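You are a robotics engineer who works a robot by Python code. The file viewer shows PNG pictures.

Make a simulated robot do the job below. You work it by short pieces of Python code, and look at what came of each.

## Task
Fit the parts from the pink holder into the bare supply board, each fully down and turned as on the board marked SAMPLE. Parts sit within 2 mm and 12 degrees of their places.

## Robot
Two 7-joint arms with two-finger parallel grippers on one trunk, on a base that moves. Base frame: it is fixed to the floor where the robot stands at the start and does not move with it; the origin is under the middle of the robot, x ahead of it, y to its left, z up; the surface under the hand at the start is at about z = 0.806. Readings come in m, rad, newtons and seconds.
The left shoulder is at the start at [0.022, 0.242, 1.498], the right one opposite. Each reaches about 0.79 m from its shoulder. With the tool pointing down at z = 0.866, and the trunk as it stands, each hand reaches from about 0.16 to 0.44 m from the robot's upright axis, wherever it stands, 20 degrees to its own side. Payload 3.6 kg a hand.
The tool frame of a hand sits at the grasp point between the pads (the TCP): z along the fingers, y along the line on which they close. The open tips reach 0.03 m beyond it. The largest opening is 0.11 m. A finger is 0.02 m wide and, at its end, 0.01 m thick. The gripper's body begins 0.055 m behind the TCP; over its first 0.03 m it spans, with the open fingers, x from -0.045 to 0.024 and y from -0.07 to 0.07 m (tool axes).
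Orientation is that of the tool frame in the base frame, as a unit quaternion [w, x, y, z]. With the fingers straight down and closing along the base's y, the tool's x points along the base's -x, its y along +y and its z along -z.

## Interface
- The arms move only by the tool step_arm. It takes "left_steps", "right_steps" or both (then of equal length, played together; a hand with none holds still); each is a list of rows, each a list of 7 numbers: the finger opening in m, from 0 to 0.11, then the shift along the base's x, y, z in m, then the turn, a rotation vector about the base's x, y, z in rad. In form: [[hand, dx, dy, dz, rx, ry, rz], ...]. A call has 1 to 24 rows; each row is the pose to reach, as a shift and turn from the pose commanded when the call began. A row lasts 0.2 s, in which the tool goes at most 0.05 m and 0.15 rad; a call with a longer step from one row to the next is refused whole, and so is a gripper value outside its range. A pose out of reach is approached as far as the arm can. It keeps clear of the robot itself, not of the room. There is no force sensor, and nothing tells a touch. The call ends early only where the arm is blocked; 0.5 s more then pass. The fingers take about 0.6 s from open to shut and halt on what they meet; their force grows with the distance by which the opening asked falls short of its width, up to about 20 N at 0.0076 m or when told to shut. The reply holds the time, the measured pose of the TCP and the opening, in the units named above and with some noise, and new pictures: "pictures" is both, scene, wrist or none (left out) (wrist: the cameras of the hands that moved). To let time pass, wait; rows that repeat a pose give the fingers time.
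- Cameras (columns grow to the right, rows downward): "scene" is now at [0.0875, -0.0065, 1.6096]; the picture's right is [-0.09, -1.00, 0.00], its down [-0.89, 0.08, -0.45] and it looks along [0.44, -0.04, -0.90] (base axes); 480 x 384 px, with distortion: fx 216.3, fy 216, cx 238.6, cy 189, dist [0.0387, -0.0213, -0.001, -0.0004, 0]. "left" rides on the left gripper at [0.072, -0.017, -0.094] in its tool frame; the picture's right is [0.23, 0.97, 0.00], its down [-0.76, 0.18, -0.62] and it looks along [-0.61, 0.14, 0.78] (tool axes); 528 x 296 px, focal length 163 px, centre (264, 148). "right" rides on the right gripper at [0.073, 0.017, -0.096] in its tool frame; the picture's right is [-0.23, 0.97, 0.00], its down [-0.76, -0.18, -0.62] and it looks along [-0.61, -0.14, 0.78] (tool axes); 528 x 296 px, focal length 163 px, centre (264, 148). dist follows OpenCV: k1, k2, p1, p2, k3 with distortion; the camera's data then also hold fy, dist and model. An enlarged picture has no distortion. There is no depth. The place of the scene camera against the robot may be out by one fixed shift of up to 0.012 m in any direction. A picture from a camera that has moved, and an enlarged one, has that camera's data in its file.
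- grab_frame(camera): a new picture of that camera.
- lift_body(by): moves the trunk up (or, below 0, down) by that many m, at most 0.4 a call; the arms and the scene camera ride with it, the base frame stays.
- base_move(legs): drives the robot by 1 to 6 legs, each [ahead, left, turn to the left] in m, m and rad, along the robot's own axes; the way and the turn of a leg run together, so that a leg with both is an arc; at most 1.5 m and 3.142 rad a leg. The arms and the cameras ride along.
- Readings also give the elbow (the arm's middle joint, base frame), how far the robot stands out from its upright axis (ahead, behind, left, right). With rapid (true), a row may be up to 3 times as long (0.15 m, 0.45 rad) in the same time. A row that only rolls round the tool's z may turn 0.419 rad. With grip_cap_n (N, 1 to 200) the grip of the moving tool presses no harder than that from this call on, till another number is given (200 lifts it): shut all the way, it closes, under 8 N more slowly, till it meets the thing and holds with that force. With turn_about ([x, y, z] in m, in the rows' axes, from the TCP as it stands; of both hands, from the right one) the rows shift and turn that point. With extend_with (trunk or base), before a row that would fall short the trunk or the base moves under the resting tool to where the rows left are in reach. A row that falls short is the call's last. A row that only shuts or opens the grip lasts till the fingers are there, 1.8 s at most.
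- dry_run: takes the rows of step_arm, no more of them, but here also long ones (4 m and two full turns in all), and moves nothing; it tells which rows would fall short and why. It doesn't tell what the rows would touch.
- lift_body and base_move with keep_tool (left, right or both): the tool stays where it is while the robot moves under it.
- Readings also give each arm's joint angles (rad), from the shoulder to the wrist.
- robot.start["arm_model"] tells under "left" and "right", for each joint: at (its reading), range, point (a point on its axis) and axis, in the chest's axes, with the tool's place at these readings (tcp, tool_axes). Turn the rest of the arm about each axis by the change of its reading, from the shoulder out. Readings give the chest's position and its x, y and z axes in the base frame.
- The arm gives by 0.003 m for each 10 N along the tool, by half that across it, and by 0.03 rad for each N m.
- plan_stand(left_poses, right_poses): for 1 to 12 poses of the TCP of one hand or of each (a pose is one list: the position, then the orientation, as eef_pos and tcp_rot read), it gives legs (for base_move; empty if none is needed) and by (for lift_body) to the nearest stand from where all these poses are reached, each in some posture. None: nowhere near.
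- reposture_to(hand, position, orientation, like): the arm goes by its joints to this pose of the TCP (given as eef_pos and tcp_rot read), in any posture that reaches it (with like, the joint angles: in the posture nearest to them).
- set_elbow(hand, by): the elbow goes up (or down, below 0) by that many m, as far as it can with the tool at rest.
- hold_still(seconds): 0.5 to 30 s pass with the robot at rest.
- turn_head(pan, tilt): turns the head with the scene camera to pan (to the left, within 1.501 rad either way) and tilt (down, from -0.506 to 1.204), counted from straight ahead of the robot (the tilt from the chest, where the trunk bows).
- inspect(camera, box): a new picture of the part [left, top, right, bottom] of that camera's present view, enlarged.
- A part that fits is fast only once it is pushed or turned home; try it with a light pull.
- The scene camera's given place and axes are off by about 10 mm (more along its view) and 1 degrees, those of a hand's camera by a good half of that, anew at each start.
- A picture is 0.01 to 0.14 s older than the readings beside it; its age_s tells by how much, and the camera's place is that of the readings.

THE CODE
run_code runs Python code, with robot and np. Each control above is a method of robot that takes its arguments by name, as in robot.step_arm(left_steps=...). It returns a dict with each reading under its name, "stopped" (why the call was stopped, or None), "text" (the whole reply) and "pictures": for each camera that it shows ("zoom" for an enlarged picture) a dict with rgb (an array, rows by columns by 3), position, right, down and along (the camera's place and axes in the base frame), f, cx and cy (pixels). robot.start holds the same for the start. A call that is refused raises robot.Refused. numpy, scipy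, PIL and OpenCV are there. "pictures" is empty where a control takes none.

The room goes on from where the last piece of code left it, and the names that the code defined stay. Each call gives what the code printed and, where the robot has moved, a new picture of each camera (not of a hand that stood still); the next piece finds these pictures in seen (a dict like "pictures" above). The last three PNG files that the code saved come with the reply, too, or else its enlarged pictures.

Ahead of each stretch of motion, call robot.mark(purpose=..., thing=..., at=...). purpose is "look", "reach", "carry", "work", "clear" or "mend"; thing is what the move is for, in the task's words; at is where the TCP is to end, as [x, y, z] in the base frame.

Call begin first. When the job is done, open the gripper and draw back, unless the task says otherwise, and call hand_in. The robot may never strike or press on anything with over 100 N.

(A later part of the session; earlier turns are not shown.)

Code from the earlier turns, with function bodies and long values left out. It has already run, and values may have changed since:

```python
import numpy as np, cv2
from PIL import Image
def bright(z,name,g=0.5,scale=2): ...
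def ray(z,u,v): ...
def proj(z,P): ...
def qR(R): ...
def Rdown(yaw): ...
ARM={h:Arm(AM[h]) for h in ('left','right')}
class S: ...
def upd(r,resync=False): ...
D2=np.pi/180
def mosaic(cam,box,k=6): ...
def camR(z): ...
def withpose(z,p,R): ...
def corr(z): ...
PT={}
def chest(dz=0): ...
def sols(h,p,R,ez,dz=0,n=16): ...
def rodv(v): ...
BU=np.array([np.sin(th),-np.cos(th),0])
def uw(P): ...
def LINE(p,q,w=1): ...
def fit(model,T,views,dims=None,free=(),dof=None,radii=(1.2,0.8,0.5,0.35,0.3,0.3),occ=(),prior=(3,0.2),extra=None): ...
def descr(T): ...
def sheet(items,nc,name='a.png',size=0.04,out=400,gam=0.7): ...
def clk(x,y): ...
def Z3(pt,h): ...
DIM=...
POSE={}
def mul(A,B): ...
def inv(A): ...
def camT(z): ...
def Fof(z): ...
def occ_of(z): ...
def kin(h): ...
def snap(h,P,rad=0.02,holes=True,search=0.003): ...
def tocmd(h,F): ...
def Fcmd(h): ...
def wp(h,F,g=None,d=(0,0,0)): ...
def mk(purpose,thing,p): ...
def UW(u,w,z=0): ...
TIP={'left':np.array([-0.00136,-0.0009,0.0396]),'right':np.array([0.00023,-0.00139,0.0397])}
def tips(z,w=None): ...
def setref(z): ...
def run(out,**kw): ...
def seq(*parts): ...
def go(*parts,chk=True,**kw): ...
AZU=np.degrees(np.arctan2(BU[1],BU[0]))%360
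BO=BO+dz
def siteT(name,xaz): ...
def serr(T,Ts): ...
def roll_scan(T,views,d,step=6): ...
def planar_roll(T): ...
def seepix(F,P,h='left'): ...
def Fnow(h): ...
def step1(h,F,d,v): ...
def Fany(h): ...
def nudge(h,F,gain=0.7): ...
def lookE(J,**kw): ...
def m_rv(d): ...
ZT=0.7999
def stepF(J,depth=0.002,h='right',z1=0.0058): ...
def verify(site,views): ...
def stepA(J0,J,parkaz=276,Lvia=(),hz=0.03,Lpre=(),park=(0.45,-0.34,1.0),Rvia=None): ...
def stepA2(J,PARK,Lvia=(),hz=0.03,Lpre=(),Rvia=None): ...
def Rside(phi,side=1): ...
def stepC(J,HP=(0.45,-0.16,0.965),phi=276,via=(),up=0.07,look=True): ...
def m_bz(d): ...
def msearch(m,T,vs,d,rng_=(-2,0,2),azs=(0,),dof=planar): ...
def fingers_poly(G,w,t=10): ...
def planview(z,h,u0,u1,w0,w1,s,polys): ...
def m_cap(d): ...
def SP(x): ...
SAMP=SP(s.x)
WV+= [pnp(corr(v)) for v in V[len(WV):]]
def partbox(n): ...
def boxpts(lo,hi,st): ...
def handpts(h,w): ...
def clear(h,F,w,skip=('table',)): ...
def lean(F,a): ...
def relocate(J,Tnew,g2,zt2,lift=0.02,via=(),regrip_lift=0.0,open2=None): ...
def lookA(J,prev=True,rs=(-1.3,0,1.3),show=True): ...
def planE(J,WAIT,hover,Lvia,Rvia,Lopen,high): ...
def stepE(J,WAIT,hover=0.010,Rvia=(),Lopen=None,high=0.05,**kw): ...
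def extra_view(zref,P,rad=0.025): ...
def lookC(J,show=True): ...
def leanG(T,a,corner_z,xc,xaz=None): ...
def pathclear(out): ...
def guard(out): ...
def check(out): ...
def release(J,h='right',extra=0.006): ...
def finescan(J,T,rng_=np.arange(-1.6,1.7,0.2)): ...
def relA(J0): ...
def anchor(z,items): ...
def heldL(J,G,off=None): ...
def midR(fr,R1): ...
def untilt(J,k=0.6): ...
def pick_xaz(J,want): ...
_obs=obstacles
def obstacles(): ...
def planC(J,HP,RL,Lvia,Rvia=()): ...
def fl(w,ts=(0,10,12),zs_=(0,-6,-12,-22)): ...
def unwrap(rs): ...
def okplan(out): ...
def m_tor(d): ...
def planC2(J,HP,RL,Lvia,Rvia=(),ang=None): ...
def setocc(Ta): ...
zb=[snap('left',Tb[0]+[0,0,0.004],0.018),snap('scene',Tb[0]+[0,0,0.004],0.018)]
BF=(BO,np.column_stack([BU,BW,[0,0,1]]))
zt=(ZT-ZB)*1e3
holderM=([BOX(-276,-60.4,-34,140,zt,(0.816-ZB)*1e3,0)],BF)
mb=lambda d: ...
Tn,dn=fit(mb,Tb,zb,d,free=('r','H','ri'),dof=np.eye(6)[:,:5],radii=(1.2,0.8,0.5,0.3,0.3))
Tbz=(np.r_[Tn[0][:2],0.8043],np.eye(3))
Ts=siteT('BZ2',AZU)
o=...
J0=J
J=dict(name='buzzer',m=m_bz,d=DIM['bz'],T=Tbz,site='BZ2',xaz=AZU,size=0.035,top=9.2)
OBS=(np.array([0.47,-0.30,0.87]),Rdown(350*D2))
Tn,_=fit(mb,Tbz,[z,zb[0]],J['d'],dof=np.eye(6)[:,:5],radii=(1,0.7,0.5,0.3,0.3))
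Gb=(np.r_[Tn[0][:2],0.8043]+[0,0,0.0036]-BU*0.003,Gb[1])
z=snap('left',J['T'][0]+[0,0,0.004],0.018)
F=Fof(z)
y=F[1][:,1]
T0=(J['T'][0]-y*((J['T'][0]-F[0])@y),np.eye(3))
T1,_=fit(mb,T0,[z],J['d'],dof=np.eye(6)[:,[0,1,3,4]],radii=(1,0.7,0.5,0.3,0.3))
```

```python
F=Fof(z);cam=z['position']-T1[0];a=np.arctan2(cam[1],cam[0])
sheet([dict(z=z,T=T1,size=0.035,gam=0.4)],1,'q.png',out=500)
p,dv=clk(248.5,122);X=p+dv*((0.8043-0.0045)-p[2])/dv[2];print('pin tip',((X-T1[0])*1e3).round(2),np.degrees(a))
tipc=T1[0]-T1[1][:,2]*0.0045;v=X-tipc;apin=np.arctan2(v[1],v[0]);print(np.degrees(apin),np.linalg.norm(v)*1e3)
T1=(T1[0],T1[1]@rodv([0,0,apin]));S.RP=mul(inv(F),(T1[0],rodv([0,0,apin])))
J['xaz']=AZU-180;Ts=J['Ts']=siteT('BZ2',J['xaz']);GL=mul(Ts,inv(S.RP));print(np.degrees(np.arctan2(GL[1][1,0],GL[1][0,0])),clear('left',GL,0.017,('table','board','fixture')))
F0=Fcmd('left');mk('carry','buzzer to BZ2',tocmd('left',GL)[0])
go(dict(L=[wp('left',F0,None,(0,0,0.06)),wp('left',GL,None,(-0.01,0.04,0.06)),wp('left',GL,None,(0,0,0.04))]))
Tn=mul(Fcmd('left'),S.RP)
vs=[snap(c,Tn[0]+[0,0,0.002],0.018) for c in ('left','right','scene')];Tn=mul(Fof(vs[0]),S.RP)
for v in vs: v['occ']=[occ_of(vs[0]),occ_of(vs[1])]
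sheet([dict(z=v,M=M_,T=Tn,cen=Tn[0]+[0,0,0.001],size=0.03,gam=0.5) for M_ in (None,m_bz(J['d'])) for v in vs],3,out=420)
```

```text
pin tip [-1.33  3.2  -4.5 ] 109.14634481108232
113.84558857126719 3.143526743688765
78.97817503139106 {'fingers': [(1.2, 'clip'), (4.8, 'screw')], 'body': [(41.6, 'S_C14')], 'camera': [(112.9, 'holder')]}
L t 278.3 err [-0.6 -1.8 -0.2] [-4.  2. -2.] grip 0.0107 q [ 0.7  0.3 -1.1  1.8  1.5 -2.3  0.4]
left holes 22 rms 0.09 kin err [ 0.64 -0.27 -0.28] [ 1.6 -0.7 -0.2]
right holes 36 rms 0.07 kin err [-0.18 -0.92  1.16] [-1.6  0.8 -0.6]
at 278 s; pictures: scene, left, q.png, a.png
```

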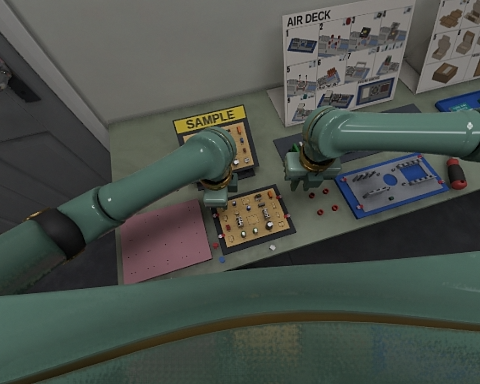

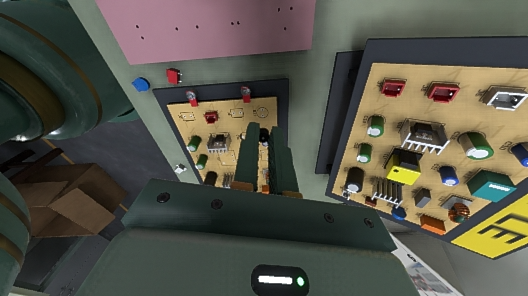

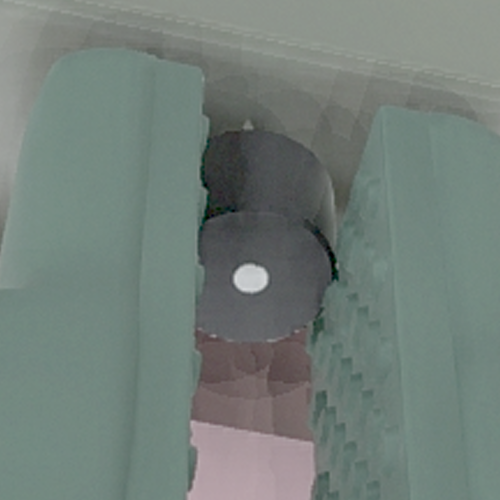

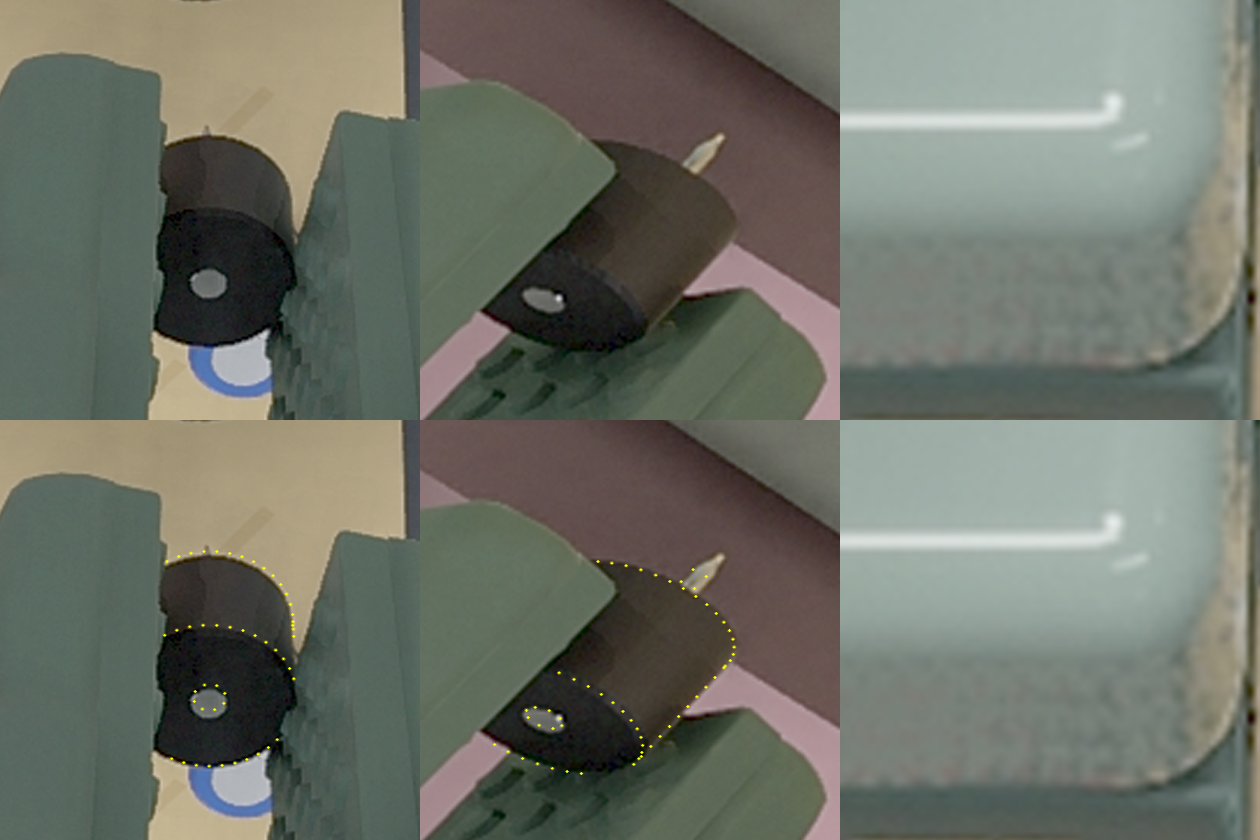

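```python
vs2=vs[:2];T2,d2=fit(m_bz,Tn,vs2,J['d'],free=('r','H'),radii=(0.8,0.6,0.4,0.3,0.3),prior=(2,0.2));print(d2,S.fit);print(serr(T2,Ts))
tipsP=[T2[0]+T2[1]@np.array([s*3.8,0,-4.5])*1e-3 for s in (-1,1)]
sheet([dict(z=v,M=m_bz(d2),T=T2,cen=T2[0]+[0,0,0.001],size=0.024,gam=0.5,pts=tipsP) for v in vs2],2,out=600)
print([(n,uw(PT[n]).round(2)) for n in PT if n.startswith('BZ2')])
```

```text
{'r': 5.827602637455067, 'H': 9.505431076881681, 'ri': 1.1, 'L': 4.5} {'rms': 0.37, 'inl': 0.9, 'n': [69, 85], 'sd': [0.087, 0.077, 0.083, 0.012, 0.01, 0.041, 0.038, 0.103]}
site err mm [-1.22 -0.94 40.26] rot mrad [  6.  32. -26.]
[('BZ2_0', array([ 5.8, 90. ])), ('BZ2_1', array([-1.8, 90. ]))]
at 278 s; pictures: a.png
```

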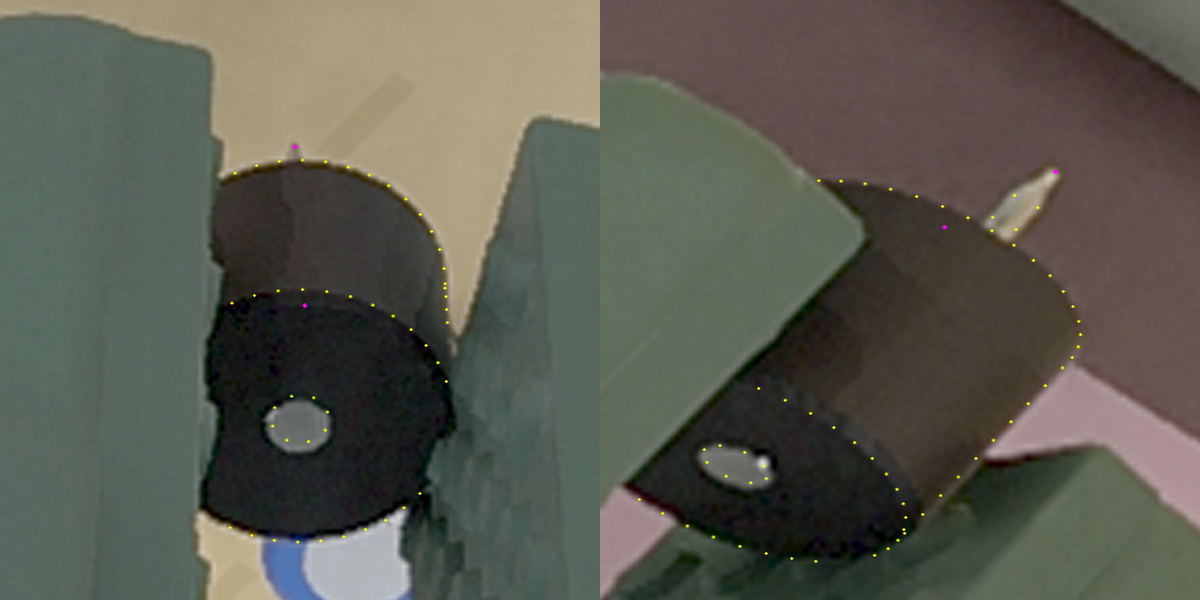

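```python
J['d']=DIM['bz']=d2;S.RP=mul(inv(Fof(vs[0])),T2);setref(vs[0]);GL=mul(Ts,inv(S.RP));print(S.RP[0]*1e3,clear('left',GL,0.017,('table','board','fixture')))
mk('carry','buzzer to BZ2',tocmd('left',GL)[0])
step1('left',GL,(0,0,0.011),0.012);F=Fnow('left');print(serr(mul(F,S.RP),Ts));nudge('left',F)
print(stepF(J,h='left'))
vs=[snap(c,Ts[0]+[0,0,0.003],0.018) for c in ('left','right')];Tn=mul(Fof(vs[0]),S.RP)
for v in vs: v['occ']=[occ_of(vs[0]),occ_of(vs[1])]+S.others
sheet([dict(z=v,M=mb(J['d']),T=Tn,cen=Tn[0]+[0,0,0.003],size=0.035,gam=0.5) for v in vs],2,out=500)
```

```text
[-3.09968646  0.19710265  4.37472716] {'fingers': [(1.8, 'clip'), (4.9, 'screw')], 'body': [(42.5, 'S_C14')], 'camera': [(116.0, 'holder')]}
site err mm [0.68 0.66 9.83] rot mrad [0. 3. 1.]
    site err mm [-0.66 -0.24  5.17] rot mrad [1. 2. 0.]
    site err mm [0.42 0.22 4.72] rot mrad [-2. -5. -0.]
    site err mm [ 0.06 -0.44  1.74] rot mrad [-1. -6.  1.]
    site err mm [-0.09 -0.18 -0.06] rot mrad [-2. -6.  0.]
lag [ 0.35 -0.06  1.96]
True
left holes 18 rms 0.10 kin err [-0.87 -0.79  0.72] [ 0.1  0.7 -0.7]
right holes 26 rms 0.06 kin err [ 0.07 -0.96  1.13] [-1.7  0.2 -0.4]
at 282 s; pictures: scene, left, a.png
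```

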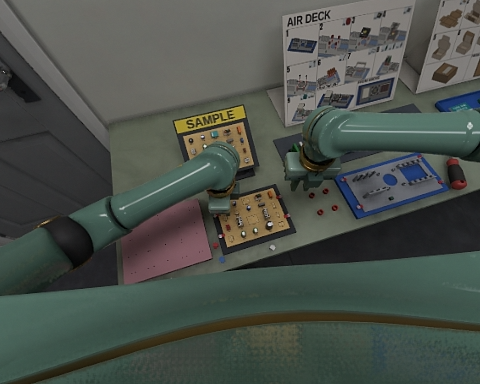

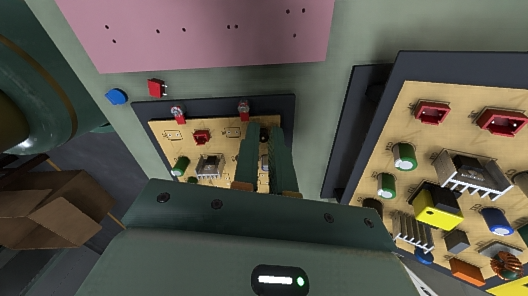

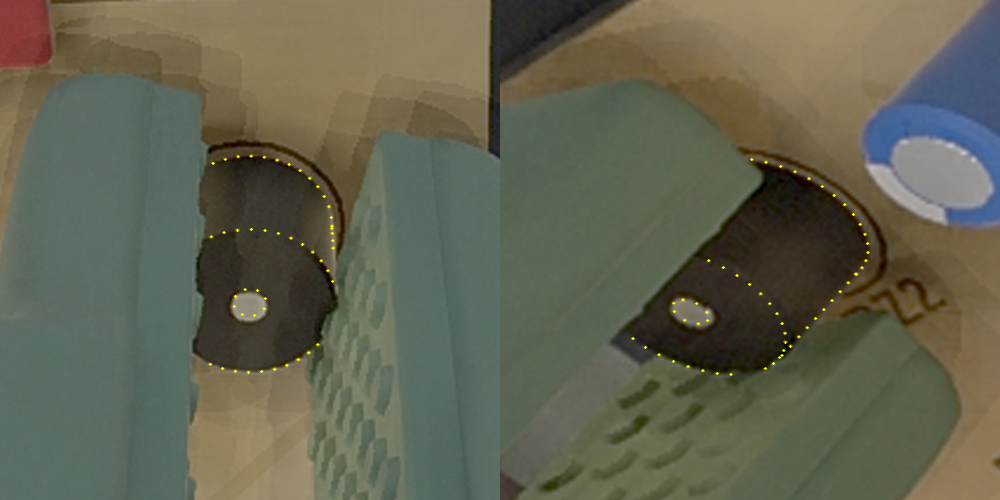

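```python
Tg=POSE['grC'];print(descr(Tg),uw(Tg[0]),uw(Tg[0]+Tg[1][:,2]*0.02))
for o in obstacles():
    if o[0] in('panel','standbase','cheek','table','wall'): print(o[0],o[2],o[3])
cs=[SAMP[0]+SAMP[1]@np.array([a,b,c])*1e-3 for a in (-32,176) for b in (-29,156) for c in (0,-8)]
print([(uw(c).round(0).tolist(),round((c[2]-ZT)*1e3)) for c in cs])
print(S.r['chest position'],np.round(S.r['chest axes'],3),{k:v for k,v in S.r.items() if 'stand' in k or 'elbow' in k or 'base' in k})
A=ARM['left'];q=np.array(S.r['left_joint angles']);pp,RR,P,_=A.fk(q);c,C=chest();print([(C@p+c).round(3) for p in P],A.lim.round(2))
```

```text
base [ 0.7653 -0.0628  0.8062] pins az -39.9 el 0.0 up -76.0 [  5.37795133 383.49451747] [ -9.07573116 369.67094841]
panel [-32. -29.  -8.] [176. 156.   0.]
table [-300.          -70.          -43.60106185] [900.         500.         -13.60106185]
standbase [-53.         169.5        -13.60106185] [128.         339.          -7.60106185]
wall [-600.          517.          -13.60106185] [900 600 900]
cheek [-43.         185.         -13.60106185] [118.         197.          23.93893815]
cheek [-43.         197.         -13.60106185] [118.         209.          30.86293815]
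cheek [-43.         209.         -13.60106185] [118.         221.          37.78693815]
cheek [-43.         221.         -13.60106185] [118.         233.          44.71093815]
cheek [-43.         233.         -13.60106185] [118.         245.          51.63493815]
cheek [-43.         245.         -13.60106185] [118.         257.          58.55893815]
cheek [-43.         257.         -13.60106185] [118.         269.          65.48293815]
cheek [-43.         269.         -13.60106185] [118.         281.          72.40693815]
cheek [-43.         281.         -13.60106185] [118.         293.          79.33093815]
cheek [-43.         293.         -13.60106185] [118.         305.          86.25493815]
cheek [-43.         305.         -13.60106185] [118.         317.          93.17893815]
cheek [-43.         317.         -13.60106185] [118.         329.         100.10293815]
cheek [-43.         329.         -13.60106185] [118.         341.         107.02693815]
[([-67.0, 176.0], 38), ([-67.0, 180.0], 31), ([-67.0, 337.0], 130), ([-67.0, 341.0], 124), ([141.0, 176.0], 38), ([141.0, 180.0], 31), ([141.0, 337.0], 130), ([141.0, 340.0], 124)]
[0.1592, -0.0939, 1.279] [[ 0.992 -0.1   -0.078]
 [ 0.1    0.995  0.   ]
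 [ 0.078 -0.008  0.997]] {'left_elbow': [0.3772, 0.1781, 1.0185], 'right_elbow': [0.3446, -0.552, 1.1546], 'stands out': [0.457, 0.309, 0.356, 0.498]}
[array([0.196, 0.077, 1.278]), array([0.203, 0.145, 1.278]), array([0.253, 0.163, 1.201]), array([0.379, 0.178, 1.021]), array([0.421, 0.091, 1.01 ]), array([ 0.473, -0.096,  1.038]), array([ 0.473, -0.094,  0.983])] [[-1.15  2.97]
 [-0.4   2.57]
 [-2.57  2.57]
 [ 0.03  2.51]
 [-2.86  2.86]
 [-2.86  2.86]
 [-3.    3.  ]]
at 282 s; pictures: none, as the robot has not moved
```

```python
cc=Tg[0]+Tg[1][:,2]*0.010
def farG(azb,a,corner=0.0012,cen=cc):
    "hand leaned a deg toward azimuth azb, camera on top; pad's span at the cap's mid height centred on the cap"
    R=Rdown((azb+180)*D2)@rodv([0,a*D2,0]);f=-np.array([np.cos(azb*D2),np.sin(azb*D2),0])
    h=cen[2]-ZT-corner;mid=(h/np.tan(a*D2)-h*np.tan(a*D2))/2
    cor=np.r_[cen[:2],ZT+corner]-f*mid
    return cor+R[:,0]*0.010,R
for azb in (96,100,106):
    for a in (45,50,55,60):
        G=farG(azb,a);c_=clear('left',G,0.033);wr=G[0]-G[1][:,2]*0.22
        print(azb,a,G[1][:,2].round(2),c_,'reach',[round(float(np.linalg.norm(wr-np.array([0.203,0.145,1.278-dz]))),3) for dz in (0,0.05,0.08)])
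G=farG(100,55);p=G[0]-G[1]@TIP['left']
print(robot.plan_stand(left_poses=[list(p)+list(qR(G[1]))])['text'] if True else '')
```

```text
96 45 [ 0.07 -0.7  -0.71] {'fingers': [(4.1, 'cheek'), (11.1, 'standbase')], 'body': [(-4.7, 'cheek')], 'camera': [(46.3, 'panel')]} reach [0.626, 0.603, 0.59]
96 50 [ 0.08 -0.76 -0.64] {'fingers': [(4.1, 'cheek'), (11.1, 'standbase')], 'body': [(-3.4, 'panel')], 'camera': [(44.3, 'panel')]} reach [0.631, 0.607, 0.594]
96 55 [ 0.09 -0.81 -0.57] {'fingers': [(4.1, 'cheek'), (10.0, 'standbase')], 'body': [(1.9, 'panel')], 'camera': [(42.2, 'panel')]} reach [0.637, 0.612, 0.598]
96 60 [ 0.09 -0.86 -0.5 ] {'fingers': [(4.1, 'cheek'), (8.8, 'standbase')], 'body': [(11.1, 'panel')], 'camera': [(39.5, 'panel')]} reach [0.645, 0.618, 0.604]
100 45 [ 0.12 -0.7  -0.71] {'fingers': [(1.4, 'cheek'), (10.8, 'standbase')], 'body': [(-5.4, 'cheek')], 'camera': [(44.5, 'panel')]} reach [0.618, 0.594, 0.581]
100 50 [ 0.13 -0.75 -0.64] {'fingers': [(1.4, 'cheek'), (10.7, 'standbase')], 'body': [(-3.0, 'cheek')], 'camera': [(42.0, 'panel')]} reach [0.622, 0.597, 0.584]
100 55 [ 0.14 -0.81 -0.57] {'fingers': [(1.4, 'cheek'), (9.3, 'standbase')], 'body': [(-2.0, 'panel')], 'camera': [(39.2, 'panel')]} reach [0.627, 0.602, 0.588]
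100 60 [ 0.15 -0.85 -0.5 ] {'fingers': [(1.4, 'cheek'), (8.0, 'standbase')], 'body': [(5.5, 'panel')], 'camera': [(36.0, 'panel')]} reach [0.634, 0.607, 0.593]
106 45 [ 0.19 -0.68 -0.71] {'fingers': [(-2.7, 'cheek'), (8.5, 'cheek')], 'body': [(-5.8, 'cheek')], 'camera': [(42.3, 'panel')]} reach [0.605, 0.581, 0.568]
106 50 [ 0.21 -0.74 -0.64] {'fingers': [(-2.8, 'cheek'), (8.5, 'cheek')], 'body': [(-5.3, 'cheek')], 'camera': [(38.6, 'panel')]} reach [0.608, 0.583, 0.569]
106 55 [ 0.23 -0.79 -0.57] {'fingers': [(-2.8, 'cheek'), (8.5, 'cheek')], 'body': [(-5.2, 'cheek')], 'camera': [(34.1, 'panel')]} reach [0.613, 0.586, 0.572]
106 60 [ 0.24 -0.83 -0.5 ] {'fingers': [(-2.8, 'cheek'), (7.3, 'standbase')], 'body': [(-0.2, 'panel')], 'camera': [(29.6, 'panel')]} reach [0.619, 0.592, 0.577]
legs: []
by: -0.2
at 282 s; pictures: scene
```

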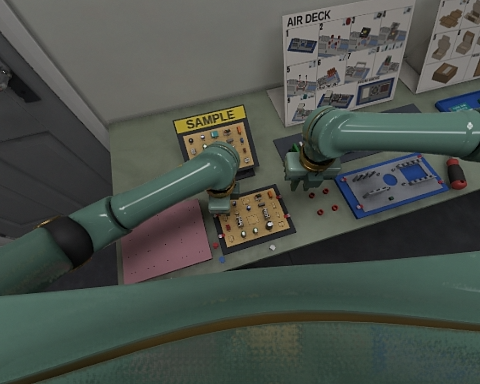

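```python
print(robot.start['text'][:1500])
print(S.r['text'][:1500])
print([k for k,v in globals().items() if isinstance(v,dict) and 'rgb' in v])
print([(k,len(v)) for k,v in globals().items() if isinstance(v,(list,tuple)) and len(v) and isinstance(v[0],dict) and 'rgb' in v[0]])
```

```text
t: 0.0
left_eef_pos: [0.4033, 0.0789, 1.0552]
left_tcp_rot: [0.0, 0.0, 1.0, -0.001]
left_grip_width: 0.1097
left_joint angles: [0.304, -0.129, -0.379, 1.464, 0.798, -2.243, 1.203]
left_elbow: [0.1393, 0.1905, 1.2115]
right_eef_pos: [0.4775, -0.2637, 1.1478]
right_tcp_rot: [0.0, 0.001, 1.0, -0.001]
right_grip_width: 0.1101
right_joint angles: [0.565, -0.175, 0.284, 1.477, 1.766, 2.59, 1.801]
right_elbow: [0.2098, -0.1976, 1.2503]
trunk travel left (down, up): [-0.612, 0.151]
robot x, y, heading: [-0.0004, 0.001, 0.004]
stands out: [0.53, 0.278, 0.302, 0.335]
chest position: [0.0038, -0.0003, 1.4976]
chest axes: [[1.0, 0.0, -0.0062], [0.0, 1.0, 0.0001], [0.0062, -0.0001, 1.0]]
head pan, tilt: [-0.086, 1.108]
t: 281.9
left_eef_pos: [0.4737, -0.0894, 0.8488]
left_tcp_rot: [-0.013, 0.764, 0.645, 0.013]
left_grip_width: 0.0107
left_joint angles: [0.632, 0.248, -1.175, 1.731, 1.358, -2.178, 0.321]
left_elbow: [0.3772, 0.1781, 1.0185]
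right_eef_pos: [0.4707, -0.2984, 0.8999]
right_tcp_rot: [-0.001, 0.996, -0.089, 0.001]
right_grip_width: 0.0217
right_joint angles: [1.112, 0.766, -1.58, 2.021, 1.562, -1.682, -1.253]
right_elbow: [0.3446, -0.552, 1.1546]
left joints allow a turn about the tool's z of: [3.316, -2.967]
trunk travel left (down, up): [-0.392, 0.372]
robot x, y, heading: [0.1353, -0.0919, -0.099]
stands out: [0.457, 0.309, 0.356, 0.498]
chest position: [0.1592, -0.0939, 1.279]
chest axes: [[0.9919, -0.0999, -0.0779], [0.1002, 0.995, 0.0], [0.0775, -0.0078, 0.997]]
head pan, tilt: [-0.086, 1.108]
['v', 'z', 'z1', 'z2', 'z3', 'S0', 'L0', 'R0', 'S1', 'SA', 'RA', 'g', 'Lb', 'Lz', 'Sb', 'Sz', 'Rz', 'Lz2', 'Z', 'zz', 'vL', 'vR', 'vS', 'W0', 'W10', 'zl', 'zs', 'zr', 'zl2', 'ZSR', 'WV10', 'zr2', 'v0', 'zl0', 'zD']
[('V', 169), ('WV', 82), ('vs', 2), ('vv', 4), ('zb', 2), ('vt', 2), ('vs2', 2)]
at 282 s; pictures: none, as the robot has not moved
```

```python
g=kin('left');g['rgb']=g['rgb']
def over(g,name):
    im=cv2.resize((255*(g['rgb']/255.)**0.6).astype(np.uint8),None,fx=2.5,fy=2.5,interpolation=cv2.INTER_CUBIC)
    fw=np.array([np.cos(-0.099),np.sin(-0.099),0]);ax=np.array([0.1353,-0.0919,0])
    for zc in np.arange(0.6,1.31,0.05):
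        for r,col in ((0.10,(255,255,0)),(0.15,(255,0,255)),(0.20,(0,255,255))):
            P=ax+fw*r+[0,0,zc]
            if (P-g['position'])@g['along']<0.02: continue
            u=proj(g,P)*2.5;cv2.circle(im,(int(u[0]),int(u[1])),3,col,-1)
            if r==0.2: cv2.putText(im,'%.2f'%zc,(int(u[0])+4,int(u[1])),0,0.45,col,1)
    Image.fromarray(im).save(name)
from PIL import Image
over(g,'a.png')
print([(i,v['cam'],v.get('t'),v['rgb'].shape[:2],v['position'].round(2).tolist()) for i,v in enumerate(WV)][-30:])
```

```text
[(52, 'scene', 73.1, (573, 1023), [0.25, -0.1, 1.39]), (53, 'left', 75.4, (1085, 1308), [0.36, -0.15, 0.95]), (54, 'right', 79.0, (1196, 587), [0.44, -0.24, 1.12]), (55, 'scene', 79.0, (572, 1021), [0.25, -0.1, 1.39]), (56, 'right', 81.0, (1217, 607), [0.44, -0.24, 1.1]), (57, 'right', 85.8, (912, 2046), [0.38, -0.19, 0.96]), (58, 'left', 85.8, (908, 2093), [0.34, 0.09, 0.99]), (59, 'scene', 85.8, (573, 1023), [0.25, -0.1, 1.39]), (60, 'right', 88.8, (961, 2074), [0.37, -0.19, 0.95]), (61, 'left', 88.8, (909, 2093), [0.34, 0.09, 0.99]), (62, 'scene', 88.8, (572, 1022), [0.25, -0.1, 1.39]), (63, 'left', 90.2, (910, 2093), [0.34, 0.09, 0.99]), (64, 'right', 90.2, (852, 2001), [0.37, -0.19, 0.98]), (65, 'scene', 90.2, (573, 1023), [0.25, -0.1, 1.39]), (66, 'right', 94.2, (1290, 902), [0.42, -0.16, 0.97]), (67, 'left', 94.2, (910, 2093), [0.34, 0.09, 0.99]), (68, 'right', 100.3, (1095, 2554), [0.34, -0.09, 0.96]), (69, 'left', 100.3, (910, 2092), [0.34, 0.09, 0.99]), (70, 'scene', 100.3, (573, 1024), [0.25, -0.1, 1.39]), (71, 'right', 102.7, (1099, 2595), [0.33, -0.09, 0.95]), (72, 'right', 104.3, (1032, 2466), [0.33, -0.09, 0.98]), (73, 'left', 104.3, (903, 2082), [0.34, 0.09, 0.99]), (74, 'left', 109.5, (1228, 1790), [0.46, -0.23, 0.96]), (75, 'left',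 112.0, (1290, 1829), [0.46, -0.23, 0.93]), (76, 'right', 116.7, (1166, 790), [0.42, -0.23, 1.13]), (77, 'scene', 116.7, (573, 1023), [0.25, -0.1, 1.39]), (78, 'right', 118.0, (1203, 827), [0.42, -0.23, 1.11]), (79, 'right', 122.9, (1206, 1123), [0.38, -0.25, 0.97]), (80, 'left', 122.9, (1145, 1667), [0.54, 0.09, 1.0]), (81, 'scene', 122.9, (573, 1023), [0.25, -0.1, 1.39])]
at 282 s; pictures: a.png
```

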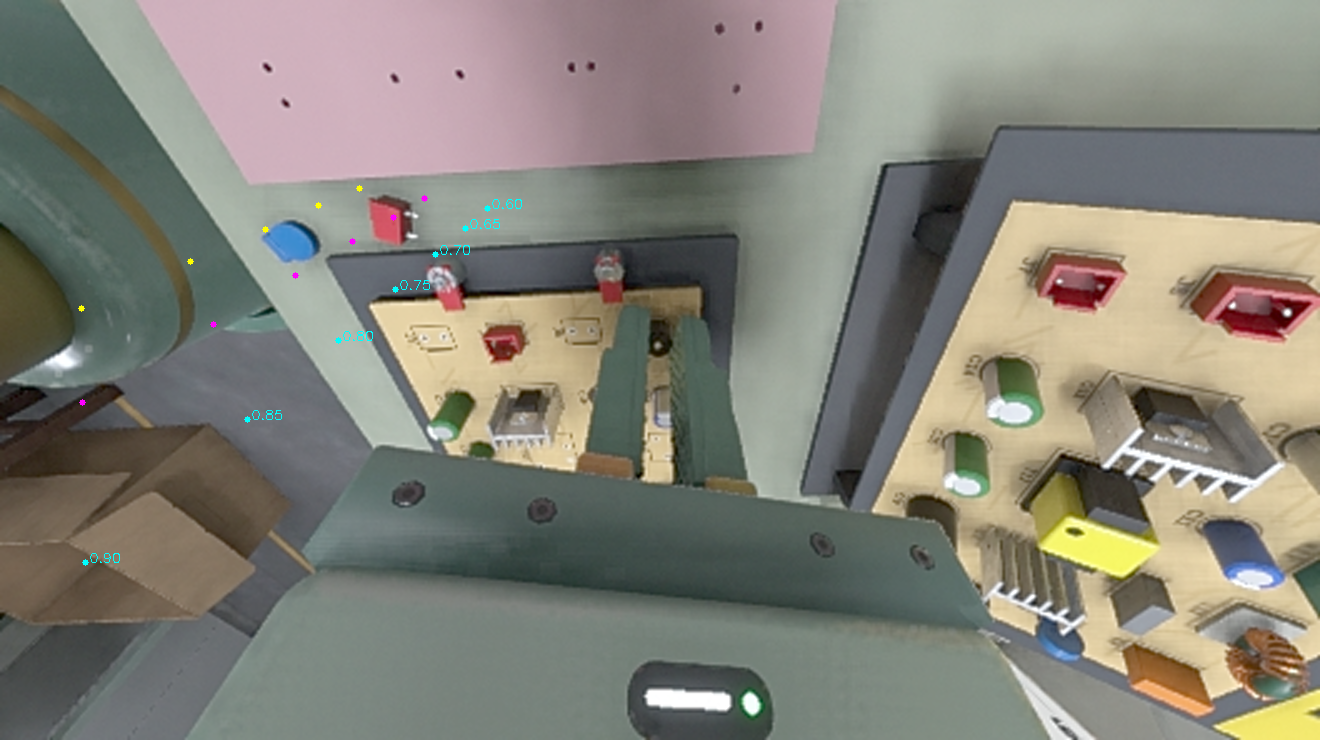

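```python
for azb,a in ((93,58),(90,56),(96,60)):
    G=farG(azb,a);print(azb,a,clear('left',G,0.032))
G=farG(93,58);p=G[0]-G[1]@TIP['left']
for dz in (-0.08,-0.12):
    for q,el in sols('left',p,G[1],1.0,dz,24): print(dz,q.round(2),el.round(3))
T0_=(G[0]-np.r_[G[1][:2,2],0]/np.linalg.norm(G[1][:2,2])*0.13+[-0.05,0,0.05],G[1]);print(T0_[0])
for q,el in sols('left',T0_[0]-G[1]@TIP['left'],G[1],1.0,-0.12,24): print('T0',q.round(2),el.round(3))
print(np.round(S.r['left_joint angles'],2))
```

```text
93 58 {'fingers': [(5.0, 'cheek'), (10.2, 'standbase')], 'body': [(11.4, 'panel')], 'camera': [(43.6, 'panel')]}
90 56 {'fingers': [(5.3, 'cheek'), (11.1, 'standbase')], 'body': [(11.5, 'panel')], 'camera': [(47.8, 'panel')]}
96 60 {'fingers': [(4.6, 'cheek'), (9.1, 'standbase')], 'body': [(11.1, 'panel')], 'camera': [(39.6, 'panel')]}
-0.12 [ 1.04  0.22 -0.66  0.55  2.12 -1.47  1.99] [0.472 0.169 1.   ]
-0.12 [ 1.1   0.28 -0.98  0.55  2.39 -1.36  1.92] [0.478 0.179 1.012]
-0.12 [ 1.25  0.32 -1.6   0.55 -0.84  1.21 -2.06] [0.49  0.186 1.04 ]
-0.12 [ 1.06  0.25 -0.81  0.55 -1.71  1.42 -1.99] [0.475 0.174 1.005]
-0.12 [ 1.01 -0.06  0.46  0.55  1.19 -1.84  2.02] [0.467 0.111 0.993]
-0.12 [ 1.04  0.22 -0.66  0.55 -1.87  1.47 -2.  ] [0.472 0.168 1.   ]
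[0.7012583  0.06573303 0.85958048]
T0 [ 0.87  0.73 -0.76  1.17 -1.6   1.48 -1.82] [0.411 0.318 1.   ]
T0 [ 1.65  0.77 -2.26  1.17 -2.81 -1.07  1.45] [0.462 0.32  1.138]
T0 [ 1.3  -0.26  1.61  1.17  1.32  2.81  2.76] [0.486 0.063 1.053]
T0 [ 0.87  0.73 -0.76  1.17  2.4  -1.48  2.18] [0.411 0.318 1.   ]
T0 [ 0.83 -0.04  0.66  1.17  2.47  2.81 -2.88] [0.432 0.127 0.945]
[ 0.63  0.25 -1.18  1.73  1.36 -2.18  0.32]
at 282 s; pictures: none, as the robot has not moved
```

```python
J0=J;parts,F=release(J0,'left',0.005);go(*parts)
S.vprev=[snap(c,J0['Ts'][0]+[0,0,0.005],0.018) for c in ('left','right')];setref(S.vprev[0])
for v in S.vprev: v['occ']=[occ_of(u) for u in S.vprev]
S.Tprev,S.vprev=verify('BZ2',S.vprev)
sheet([dict(z=v,M=m_bz(J0['d'])[:2],T=S.Tprev,size=0.035) for v in S.vprev],2,out=400)
def leanW(R,azb,a): return rodv(np.array([-np.sin(azb*D2),np.cos(azb*D2),0])*a*D2)@R
print((leanW(Rdown(273*D2),93,58)-G[1]).round(3).max())
F0=Fcmd('left');P1=(np.array([0.62,0.08,0.91]),G[1])
o=seq(dict(L=[wp('left',F0,None,(0,0.02,0.04)),wp('left',(np.array([0.52,0.03,0.91]),leanW(Rdown(175*D2),93,20)),0.032),wp('left',P1,0.032)]))
print(len(o['left'][0]),okplan(o),pathclear(o))
```

```text
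L t 283.3 err [-0.7  1.8 -2.8] [-0. -3. -0.] grip 0.0152 q [ 0.7  0.3 -1.2  1.8  1.5 -2.3  0.4]
left holes 20 rms 0.13 kin err [-1.9  -1.83  0.56] [-0.7  0.5 -0.7]
right holes 35 rms 0.08 kin err [ 0.04 -0.86  1.17] [-1.8 -0.2 -0.4]
BZ2 site err mm [-0.15  0.09 -0.32] rot mrad [ 1.  1. -0.] 0.79 [81, 66]
-0.0
30 (True, 'every row is in reach') {('left', 'fingers'): (33.2, 'BZ2', 0), ('left', 'body'): (72.4, 'S_Q18', 0), ('left', 'camera'): (147.8, 'S_J7', 0)}
at 283 s; pictures: scene, left, a.png
```

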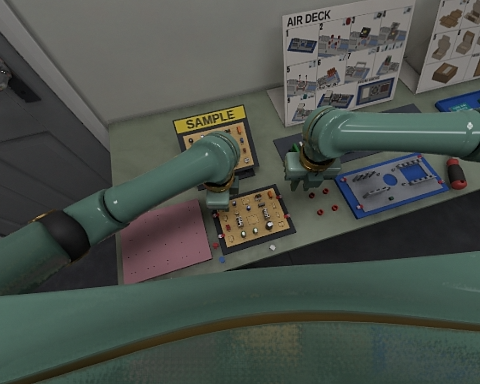

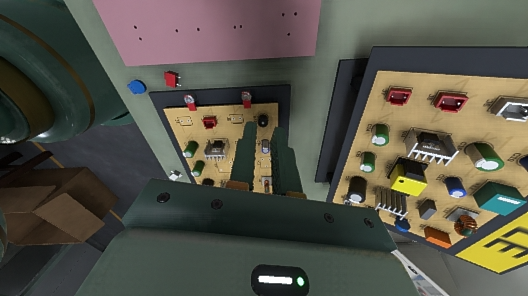

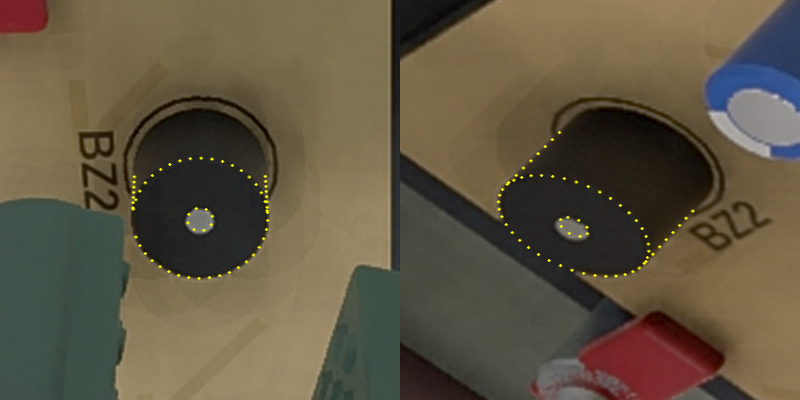

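```python
PARK=(np.array([0.45,-0.33,1.07]),Rdown(320*D2))
mk('reach','third green capacitor behind the sample stand',tocmd('left',G)[0])
go(dict(L=[wp('left',F0,None,(0,0.02,0.04)),wp('left',(np.array([0.52,0.03,0.91]),leanW(Rdown(175*D2),93,20)),0.032),wp('left',P1,0.032)],R=[wp('right',PARK,0.024)]))
r=robot.lift_body(by=-0.12,keep_tool='left');upd(r,True);S.ref={'left':None,'right':None};print(r['text'])
g=kin('left');bright(g,'a.png',0.55,2)
```

```text
L t 290.2 err [ 0.9  0.6 -0.9] [1. 2. 1.] grip 0.0326 q [ 0.4  0.7 -0.4  1.4  2.2 -1.5  2.1]
R t 290.2 err [ 0.2  0.3 -0.8] [-7. -0.  6.] grip 0.0236 q [ 1.7  0.9 -1.5  2.3  2.2 -2.  -0.5]
t: 292.7
left_eef_pos: [0.62, 0.1078, 0.9261]
left_tcp_rot: [0.333, 0.635, -0.602, 0.35]
left_grip_width: 0.0326
left_joint angles: [0.508, 0.976, -0.346, 1.819, 2.321, -1.438, 2.452]
left_elbow: [0.346, 0.386, 0.9934]
right_eef_pos: [0.4492, -0.3284, 0.98]
right_tcp_rot: [0.002, 0.94, -0.341, 0.002]
right_grip_width: 0.0236
right_joint angles: [1.784, 0.986, -1.553, 2.443, 2.25, -1.939, -0.457]
right_elbow: [0.3592, -0.6018, 1.1627]
trunk travel left (down, up): [-0.272, 0.492]
robot x, y, heading: [0.1353, -0.0919, -0.099]
stands out: [0.516, 0.309, 0.571, 0.548]
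chest position: [0.1932, -0.0988, 1.1597]
chest axes: [[0.9798, -0.0987, -0.1737], [0.1003, 0.995, 0.0], [0.1728, -0.0174, 0.9848]]
head pan, tilt: [-0.086, 1.108]
at 293 s; pictures: scene, right, left, a.png
```

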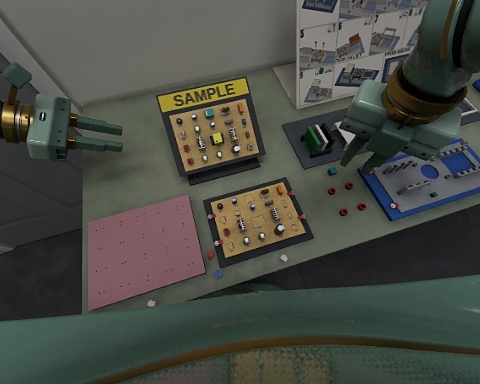

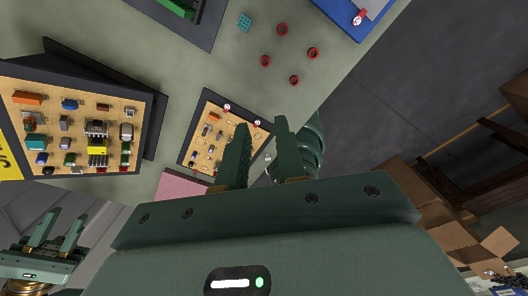

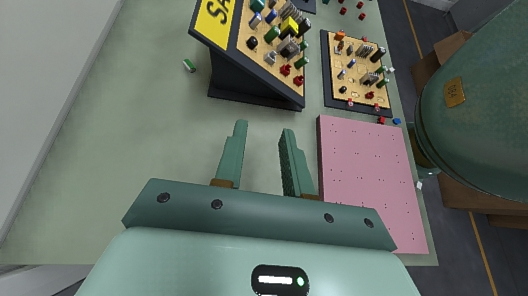

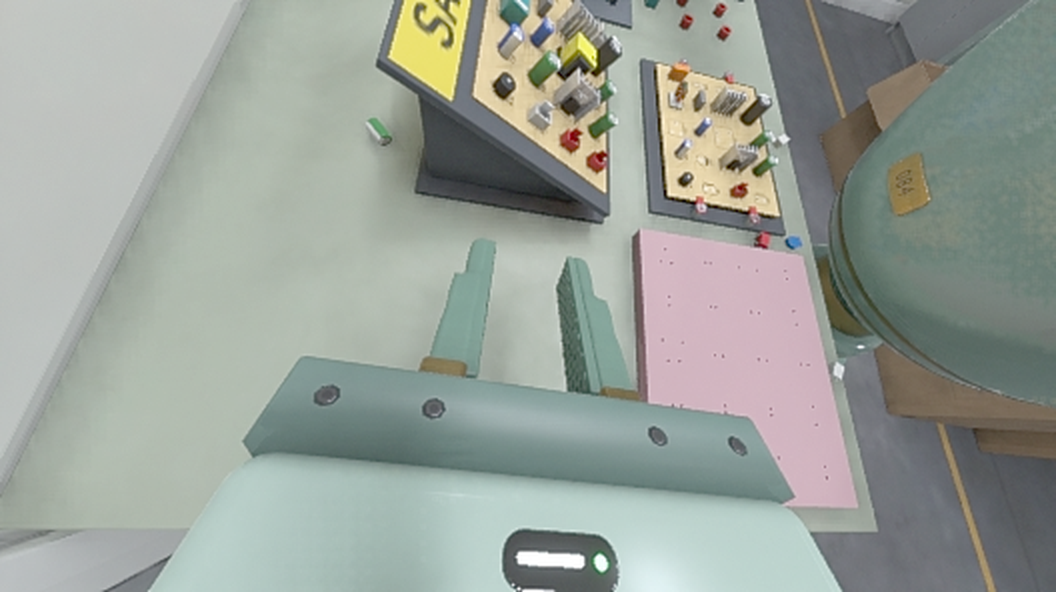

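```python
z=snap('left',cc,0.03,search=0.006);setref(z);zfar0=z
dg=DIM['gr'];T=msearch(m_cap,Tg,[z],dg,(-2,0,2));T=roll_scan(T,[z],dg);T,_=fit(m_cap,T,[z],dg,dof=planar_roll(T),radii=(0.8,0.5,0.3,0.3));print(descr(T),uw(T[0]),S.fit)
zc=extra_view(z,UW(-45,320,40),0.09)
Mst=[LINE([-43,339,zt+6],[-43,339,105]),LINE([-53,339,zt+6],[-53,200,zt+6]),LINE([-53,339,zt+6],[60,339,zt+6]),LINE([-67,341,110],[60,341,110]),LINE([-67,341,110],[-67,180,17.5])]
sheet([dict(z=z,M=m_cap(dg),T=T,size=0.045),dict(z=dict(zc,occ=[]),M=Mst,T=BF,cen=UW(-45,320,40),size=0.17,gam=0.45)],2,out=600)
```

```text
left holes 51 rms 0.07 kin err [ 2.02 -0.48 -0.48] [ 0.2 -1.4 -0.9]
base [ 0.7656 -0.063   0.8062] pins az -39.7 el 0.0 up -75.3 [  5.68150523 383.71275277] {'rms': 0.31, 'inl': 0.93, 'n': [265], 'sd': [0.071, 0.079, 0.006, 0.018]}
at 293 s; pictures: a.png
```

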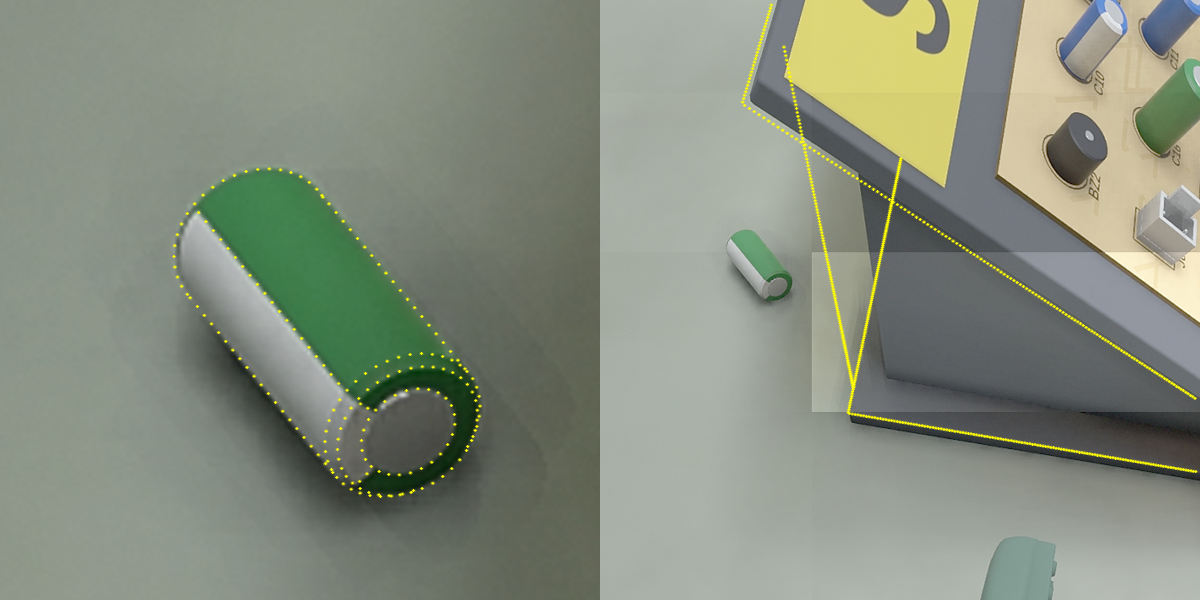

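```python
c1=Z3((888,378),ZT+0.006);c2=Z3((1150,424),ZT+0.006);print(uw(c1),uw(c2))
def onu(pt,u):
    p,d=clk(*pt);t=(u*1e-3-(p-BO)@BU)/(d@BU);X=p+d*t;return uw(X).round(1),round((X[2]-ZT)*1e3,1)
print(onu((859,174),uw(c1)[0]))
print([onu((752,103),u) for u in (-67,-65,-63)],[onu((760,65),u) for u in (-67,-65,-63)])
print(type(_obs),[o[0] for o in _obs()][:3])
```

```text
[-36.89951444 328.52507936] [-36.84863514 237.67551394]
(array([-36.9, 328.7]), 85.2)
[(array([-67., 339.]), 124.1), (array([-65. , 339.8]), 122.4), (array([-63. , 340.6]), 120.7)] [(array([-67. , 335.7]), 132.2), (array([-65. , 336.5]), 130.6), (array([-63. , 337.3]), 129.0)]
<class 'function'> ['panel', 'S_BZ2', 'S_C10']
at 293 s; pictures: none, as the robot has not moved
```

```python
_obs2=obstacles
def obstacles():
    out=[]
    for n,T,lo,hi in _obs2():
        if n=='cheek':
            if lo[1]>=329: continue
            lo=lo.copy();hi=hi.copy();lo[0]=-37;hi[1]=min(hi[1],329)
        out.append((n,T,lo,hi))
    return out
Tg=POSE['grC']=T;cc=Tg[0]+Tg[1][:,2]*0.010
G=farG(94,58,cen=cc);print(clear('left',G,0.0325));back=-G[1][:,2]
o=seq(dict(L=[wp('left',G,None,back*0.10+[-0.01,0.01,0]),wp('left',G,None,back*0.055)],v=0.035),dict(L=[wp('left',G,None,back*0.03)],v=0.015))
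print(okplan(o),pathclear(o));check(o)
mk('reach','third green capacitor behind the sample stand',tocmd('left',G)[0]);run(o)
z=snap('left',cc,0.025,search=0.006);F=Fof(z);print(z['nh'],'F-G kin',((F[0]-G[0]-back*0.03)*1e3).round(2))
Tq=msearch(m_cap,Tg,[z],dg,(-2,0,2));Tq,_=fit(m_cap,Tq,[z],dg,radii=(0.8,0.5,0.3,0.3),prior=(4,0.02));print(descr(Tq),((Tq[0]-Tg[0])*1e3).round(2),S.fit)
sheet([dict(z=z,M=m_cap(dg),T=Tq,size=0.06,pts=tips(z))],1,out=500)
```

```text
{'fingers': [(10.0, 'standbase'), (16.8, 'cheek')], 'body': [(9.9, 'panel')], 'camera': [(43.3, 'panel')]}
(True, 'every row is in reach') {('left', 'fingers'): (16.9, 'standbase', 9), ('left', 'body'): (19.4, 'panel', 9), ('left', 'camera'): (55.2, 'panel', 9)}
L t 295.1 err [-1.4 -2.1 -1.6] [ 6. -4.  0.] grip 0.0326 q [ 0.9  0.4 -0.6  1.   2.1 -1.4  2.2]
left holes 11 rms 0.04 kin err [ 2.08 -1.42  0.92] [-2.3 -2.4  1.1]
11 F-G kin [-0.08 -0.03 -1.04]
base [ 0.7656 -0.0633  0.8057] pins az -40.0 el -0.0 up -75.3 [ 0.05 -0.31 -0.41] {'rms': 0.29, 'inl': 0.94, 'n': [255], 'sd': [0.328, 0.407, 0.124, 0.007, 0.006, 0.01]}
at 295 s; pictures: scene, left, a.png
```

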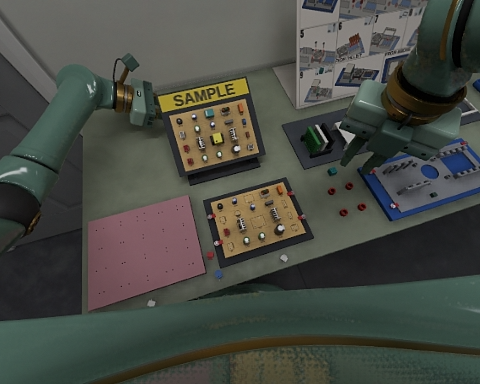

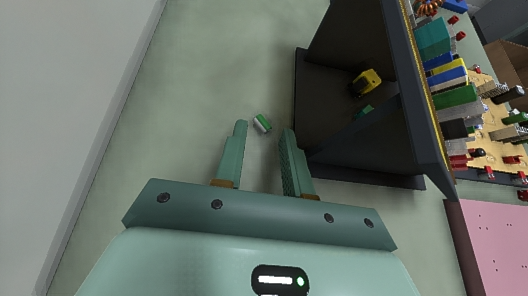

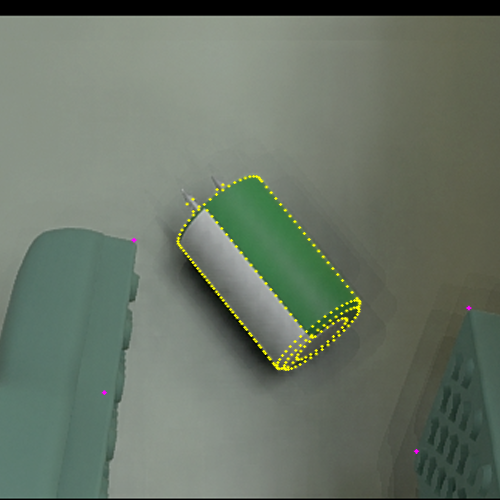

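```python
zin=corr(mosaic('left',[290,20,420,185]));zin=extra_view(z,UW(30,255,5),0.085) if False else zin
dlt=(z['position']-z['kin'][0],camR(z)@z['kin'][1].T)
zin=withpose(zin,*camT(z));zin1=zin;setref(z);zfar1=z
im=(255*np.clip(zin['rgb']/255.*1.6,0,1)**0.5).astype(np.uint8);print(im.shape);Image.fromarray(im).save('a.png')
```

```text
(990, 780, 3)
at 295 s; pictures: a.png
```

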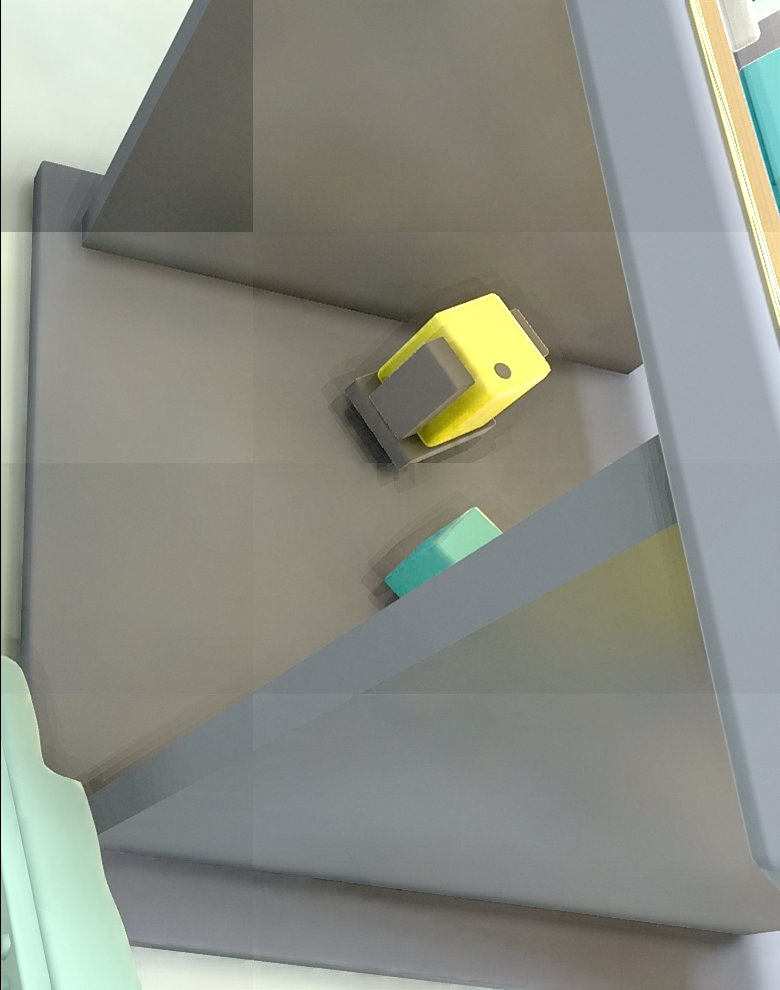

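```python
def at(pt,h,zz=zin):
    p,d=ray(zz,pt[0]+.5,pt[1]+.5);X=p+d*(ZT+h*1e-3-p[2])/d[2];return uw(X).round(1)
print('far cheek rear',at((83,245),6),'front',at((630,373),6),'base corner',at((42,162),6))
print('near cheek rear outer',at((100,850),6),'front',at((745,933),6))
print('T17 base plate corners',[at(p,13.5) for p in ((355,380),(405,465),(495,422))],[at(p,10.5) for p in ((346,392),(398,468))])
print('T17 top',[at(p,36.5) for p in ((437,313),(496,294),(550,369),(492,398))])
print('K12 top',[at(p,26.5) for p in ((477,508),(502,533),(440,550))],'bottom',at((386,578),10.5))
print([(n,uw(PT[n]).round(1)) for n in PT if n[:3] in('T17','K12','F1_')])
```

```text
far cheek rear [103.5 328.6] front [103.7 183.1] base corner [125.4 338.8]
near cheek rear outer [-37.2 324.5] front [-36.6 184. ]
T17 base plate corners [array([ 74.7, 268.1]), array([ 54.8, 258. ]), array([ 71.6, 233.4])] [array([ 73.9, 268.2]), array([ 56.3, 257.1])]
T17 top [array([ 72.1, 267.8]), array([ 80.8, 253.2]), array([ 64.6, 243.3]), array([ 54.1, 258. ])]
K12 top [array([ 36.5, 254.7]), array([ 31.8, 249.8]), array([ 25.1, 264.4])] bottom [ 28. 263.]
[('F1_0', array([143. ,  23.2])), ('F1_1', array([143. ,  30.8])), ('T17_0', array([81., 25.])), ('T17_1', array([63., 25.])), ('T17_2', array([77., 41.])), ('T17_3', array([67., 41.])), ('K12_0', array([77., 91.])), ('K12_1', array([64., 86.])), ('K12_2', array([64., 96.]))]
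at 295 s; pictures: none, as the robot has not moved
```

```python
cq=Tq[0]+Tq[1][:,2]*0.010;G=farG(94,58,cen=cc);G=(G[0]+(cq-cc)*[1,1,0.5],G[1]);print(((cq-cc)*1e3).round(2))
mk('reach','third green capacitor behind the sample stand',tocmd('left',G)[0])
def relF(P=None):
    z=snap('left',cc,0.022,search=0.006);Ta=msearch(m_cap,Tg,[z],dg,(-1.5,0,1.5));Ta,_=fit(m_cap,Ta,[z],dg,radii=(0.8,0.5,0.3,0.3),prior=(3,0.02));return z,Ta
step1('left',G,back*0.008,0.01);z,Ta=relF();F=Fof(z);print(z['nh'],'F-G',((F[0]-G[0]-back*0.008)*1e3).round(2),'cap',((Ta[0]-Tq[0])*1e3).round(2),S.fit['inl'])
zfar2=z;zin2=withpose(corr(mosaic('left',[290,10,430,190])),*camT(z))
im=(255*np.clip(zin2['rgb']/255.*1.6,0,1)**0.5).astype(np.uint8);Image.fromarray(im).save('b.png')
sheet([dict(z=z,M=m_cap(dg),T=Ta,size=0.06,pts=tips(z))],1,out=450)
```

```text
[ 0.1  -0.26 -0.4 ]
0 F-G [-1.91 -0.06  0.68] cap [-1.3   0.49  0.3 ] 0.93
at 296 s; pictures: scene, left, b.png, a.png
```

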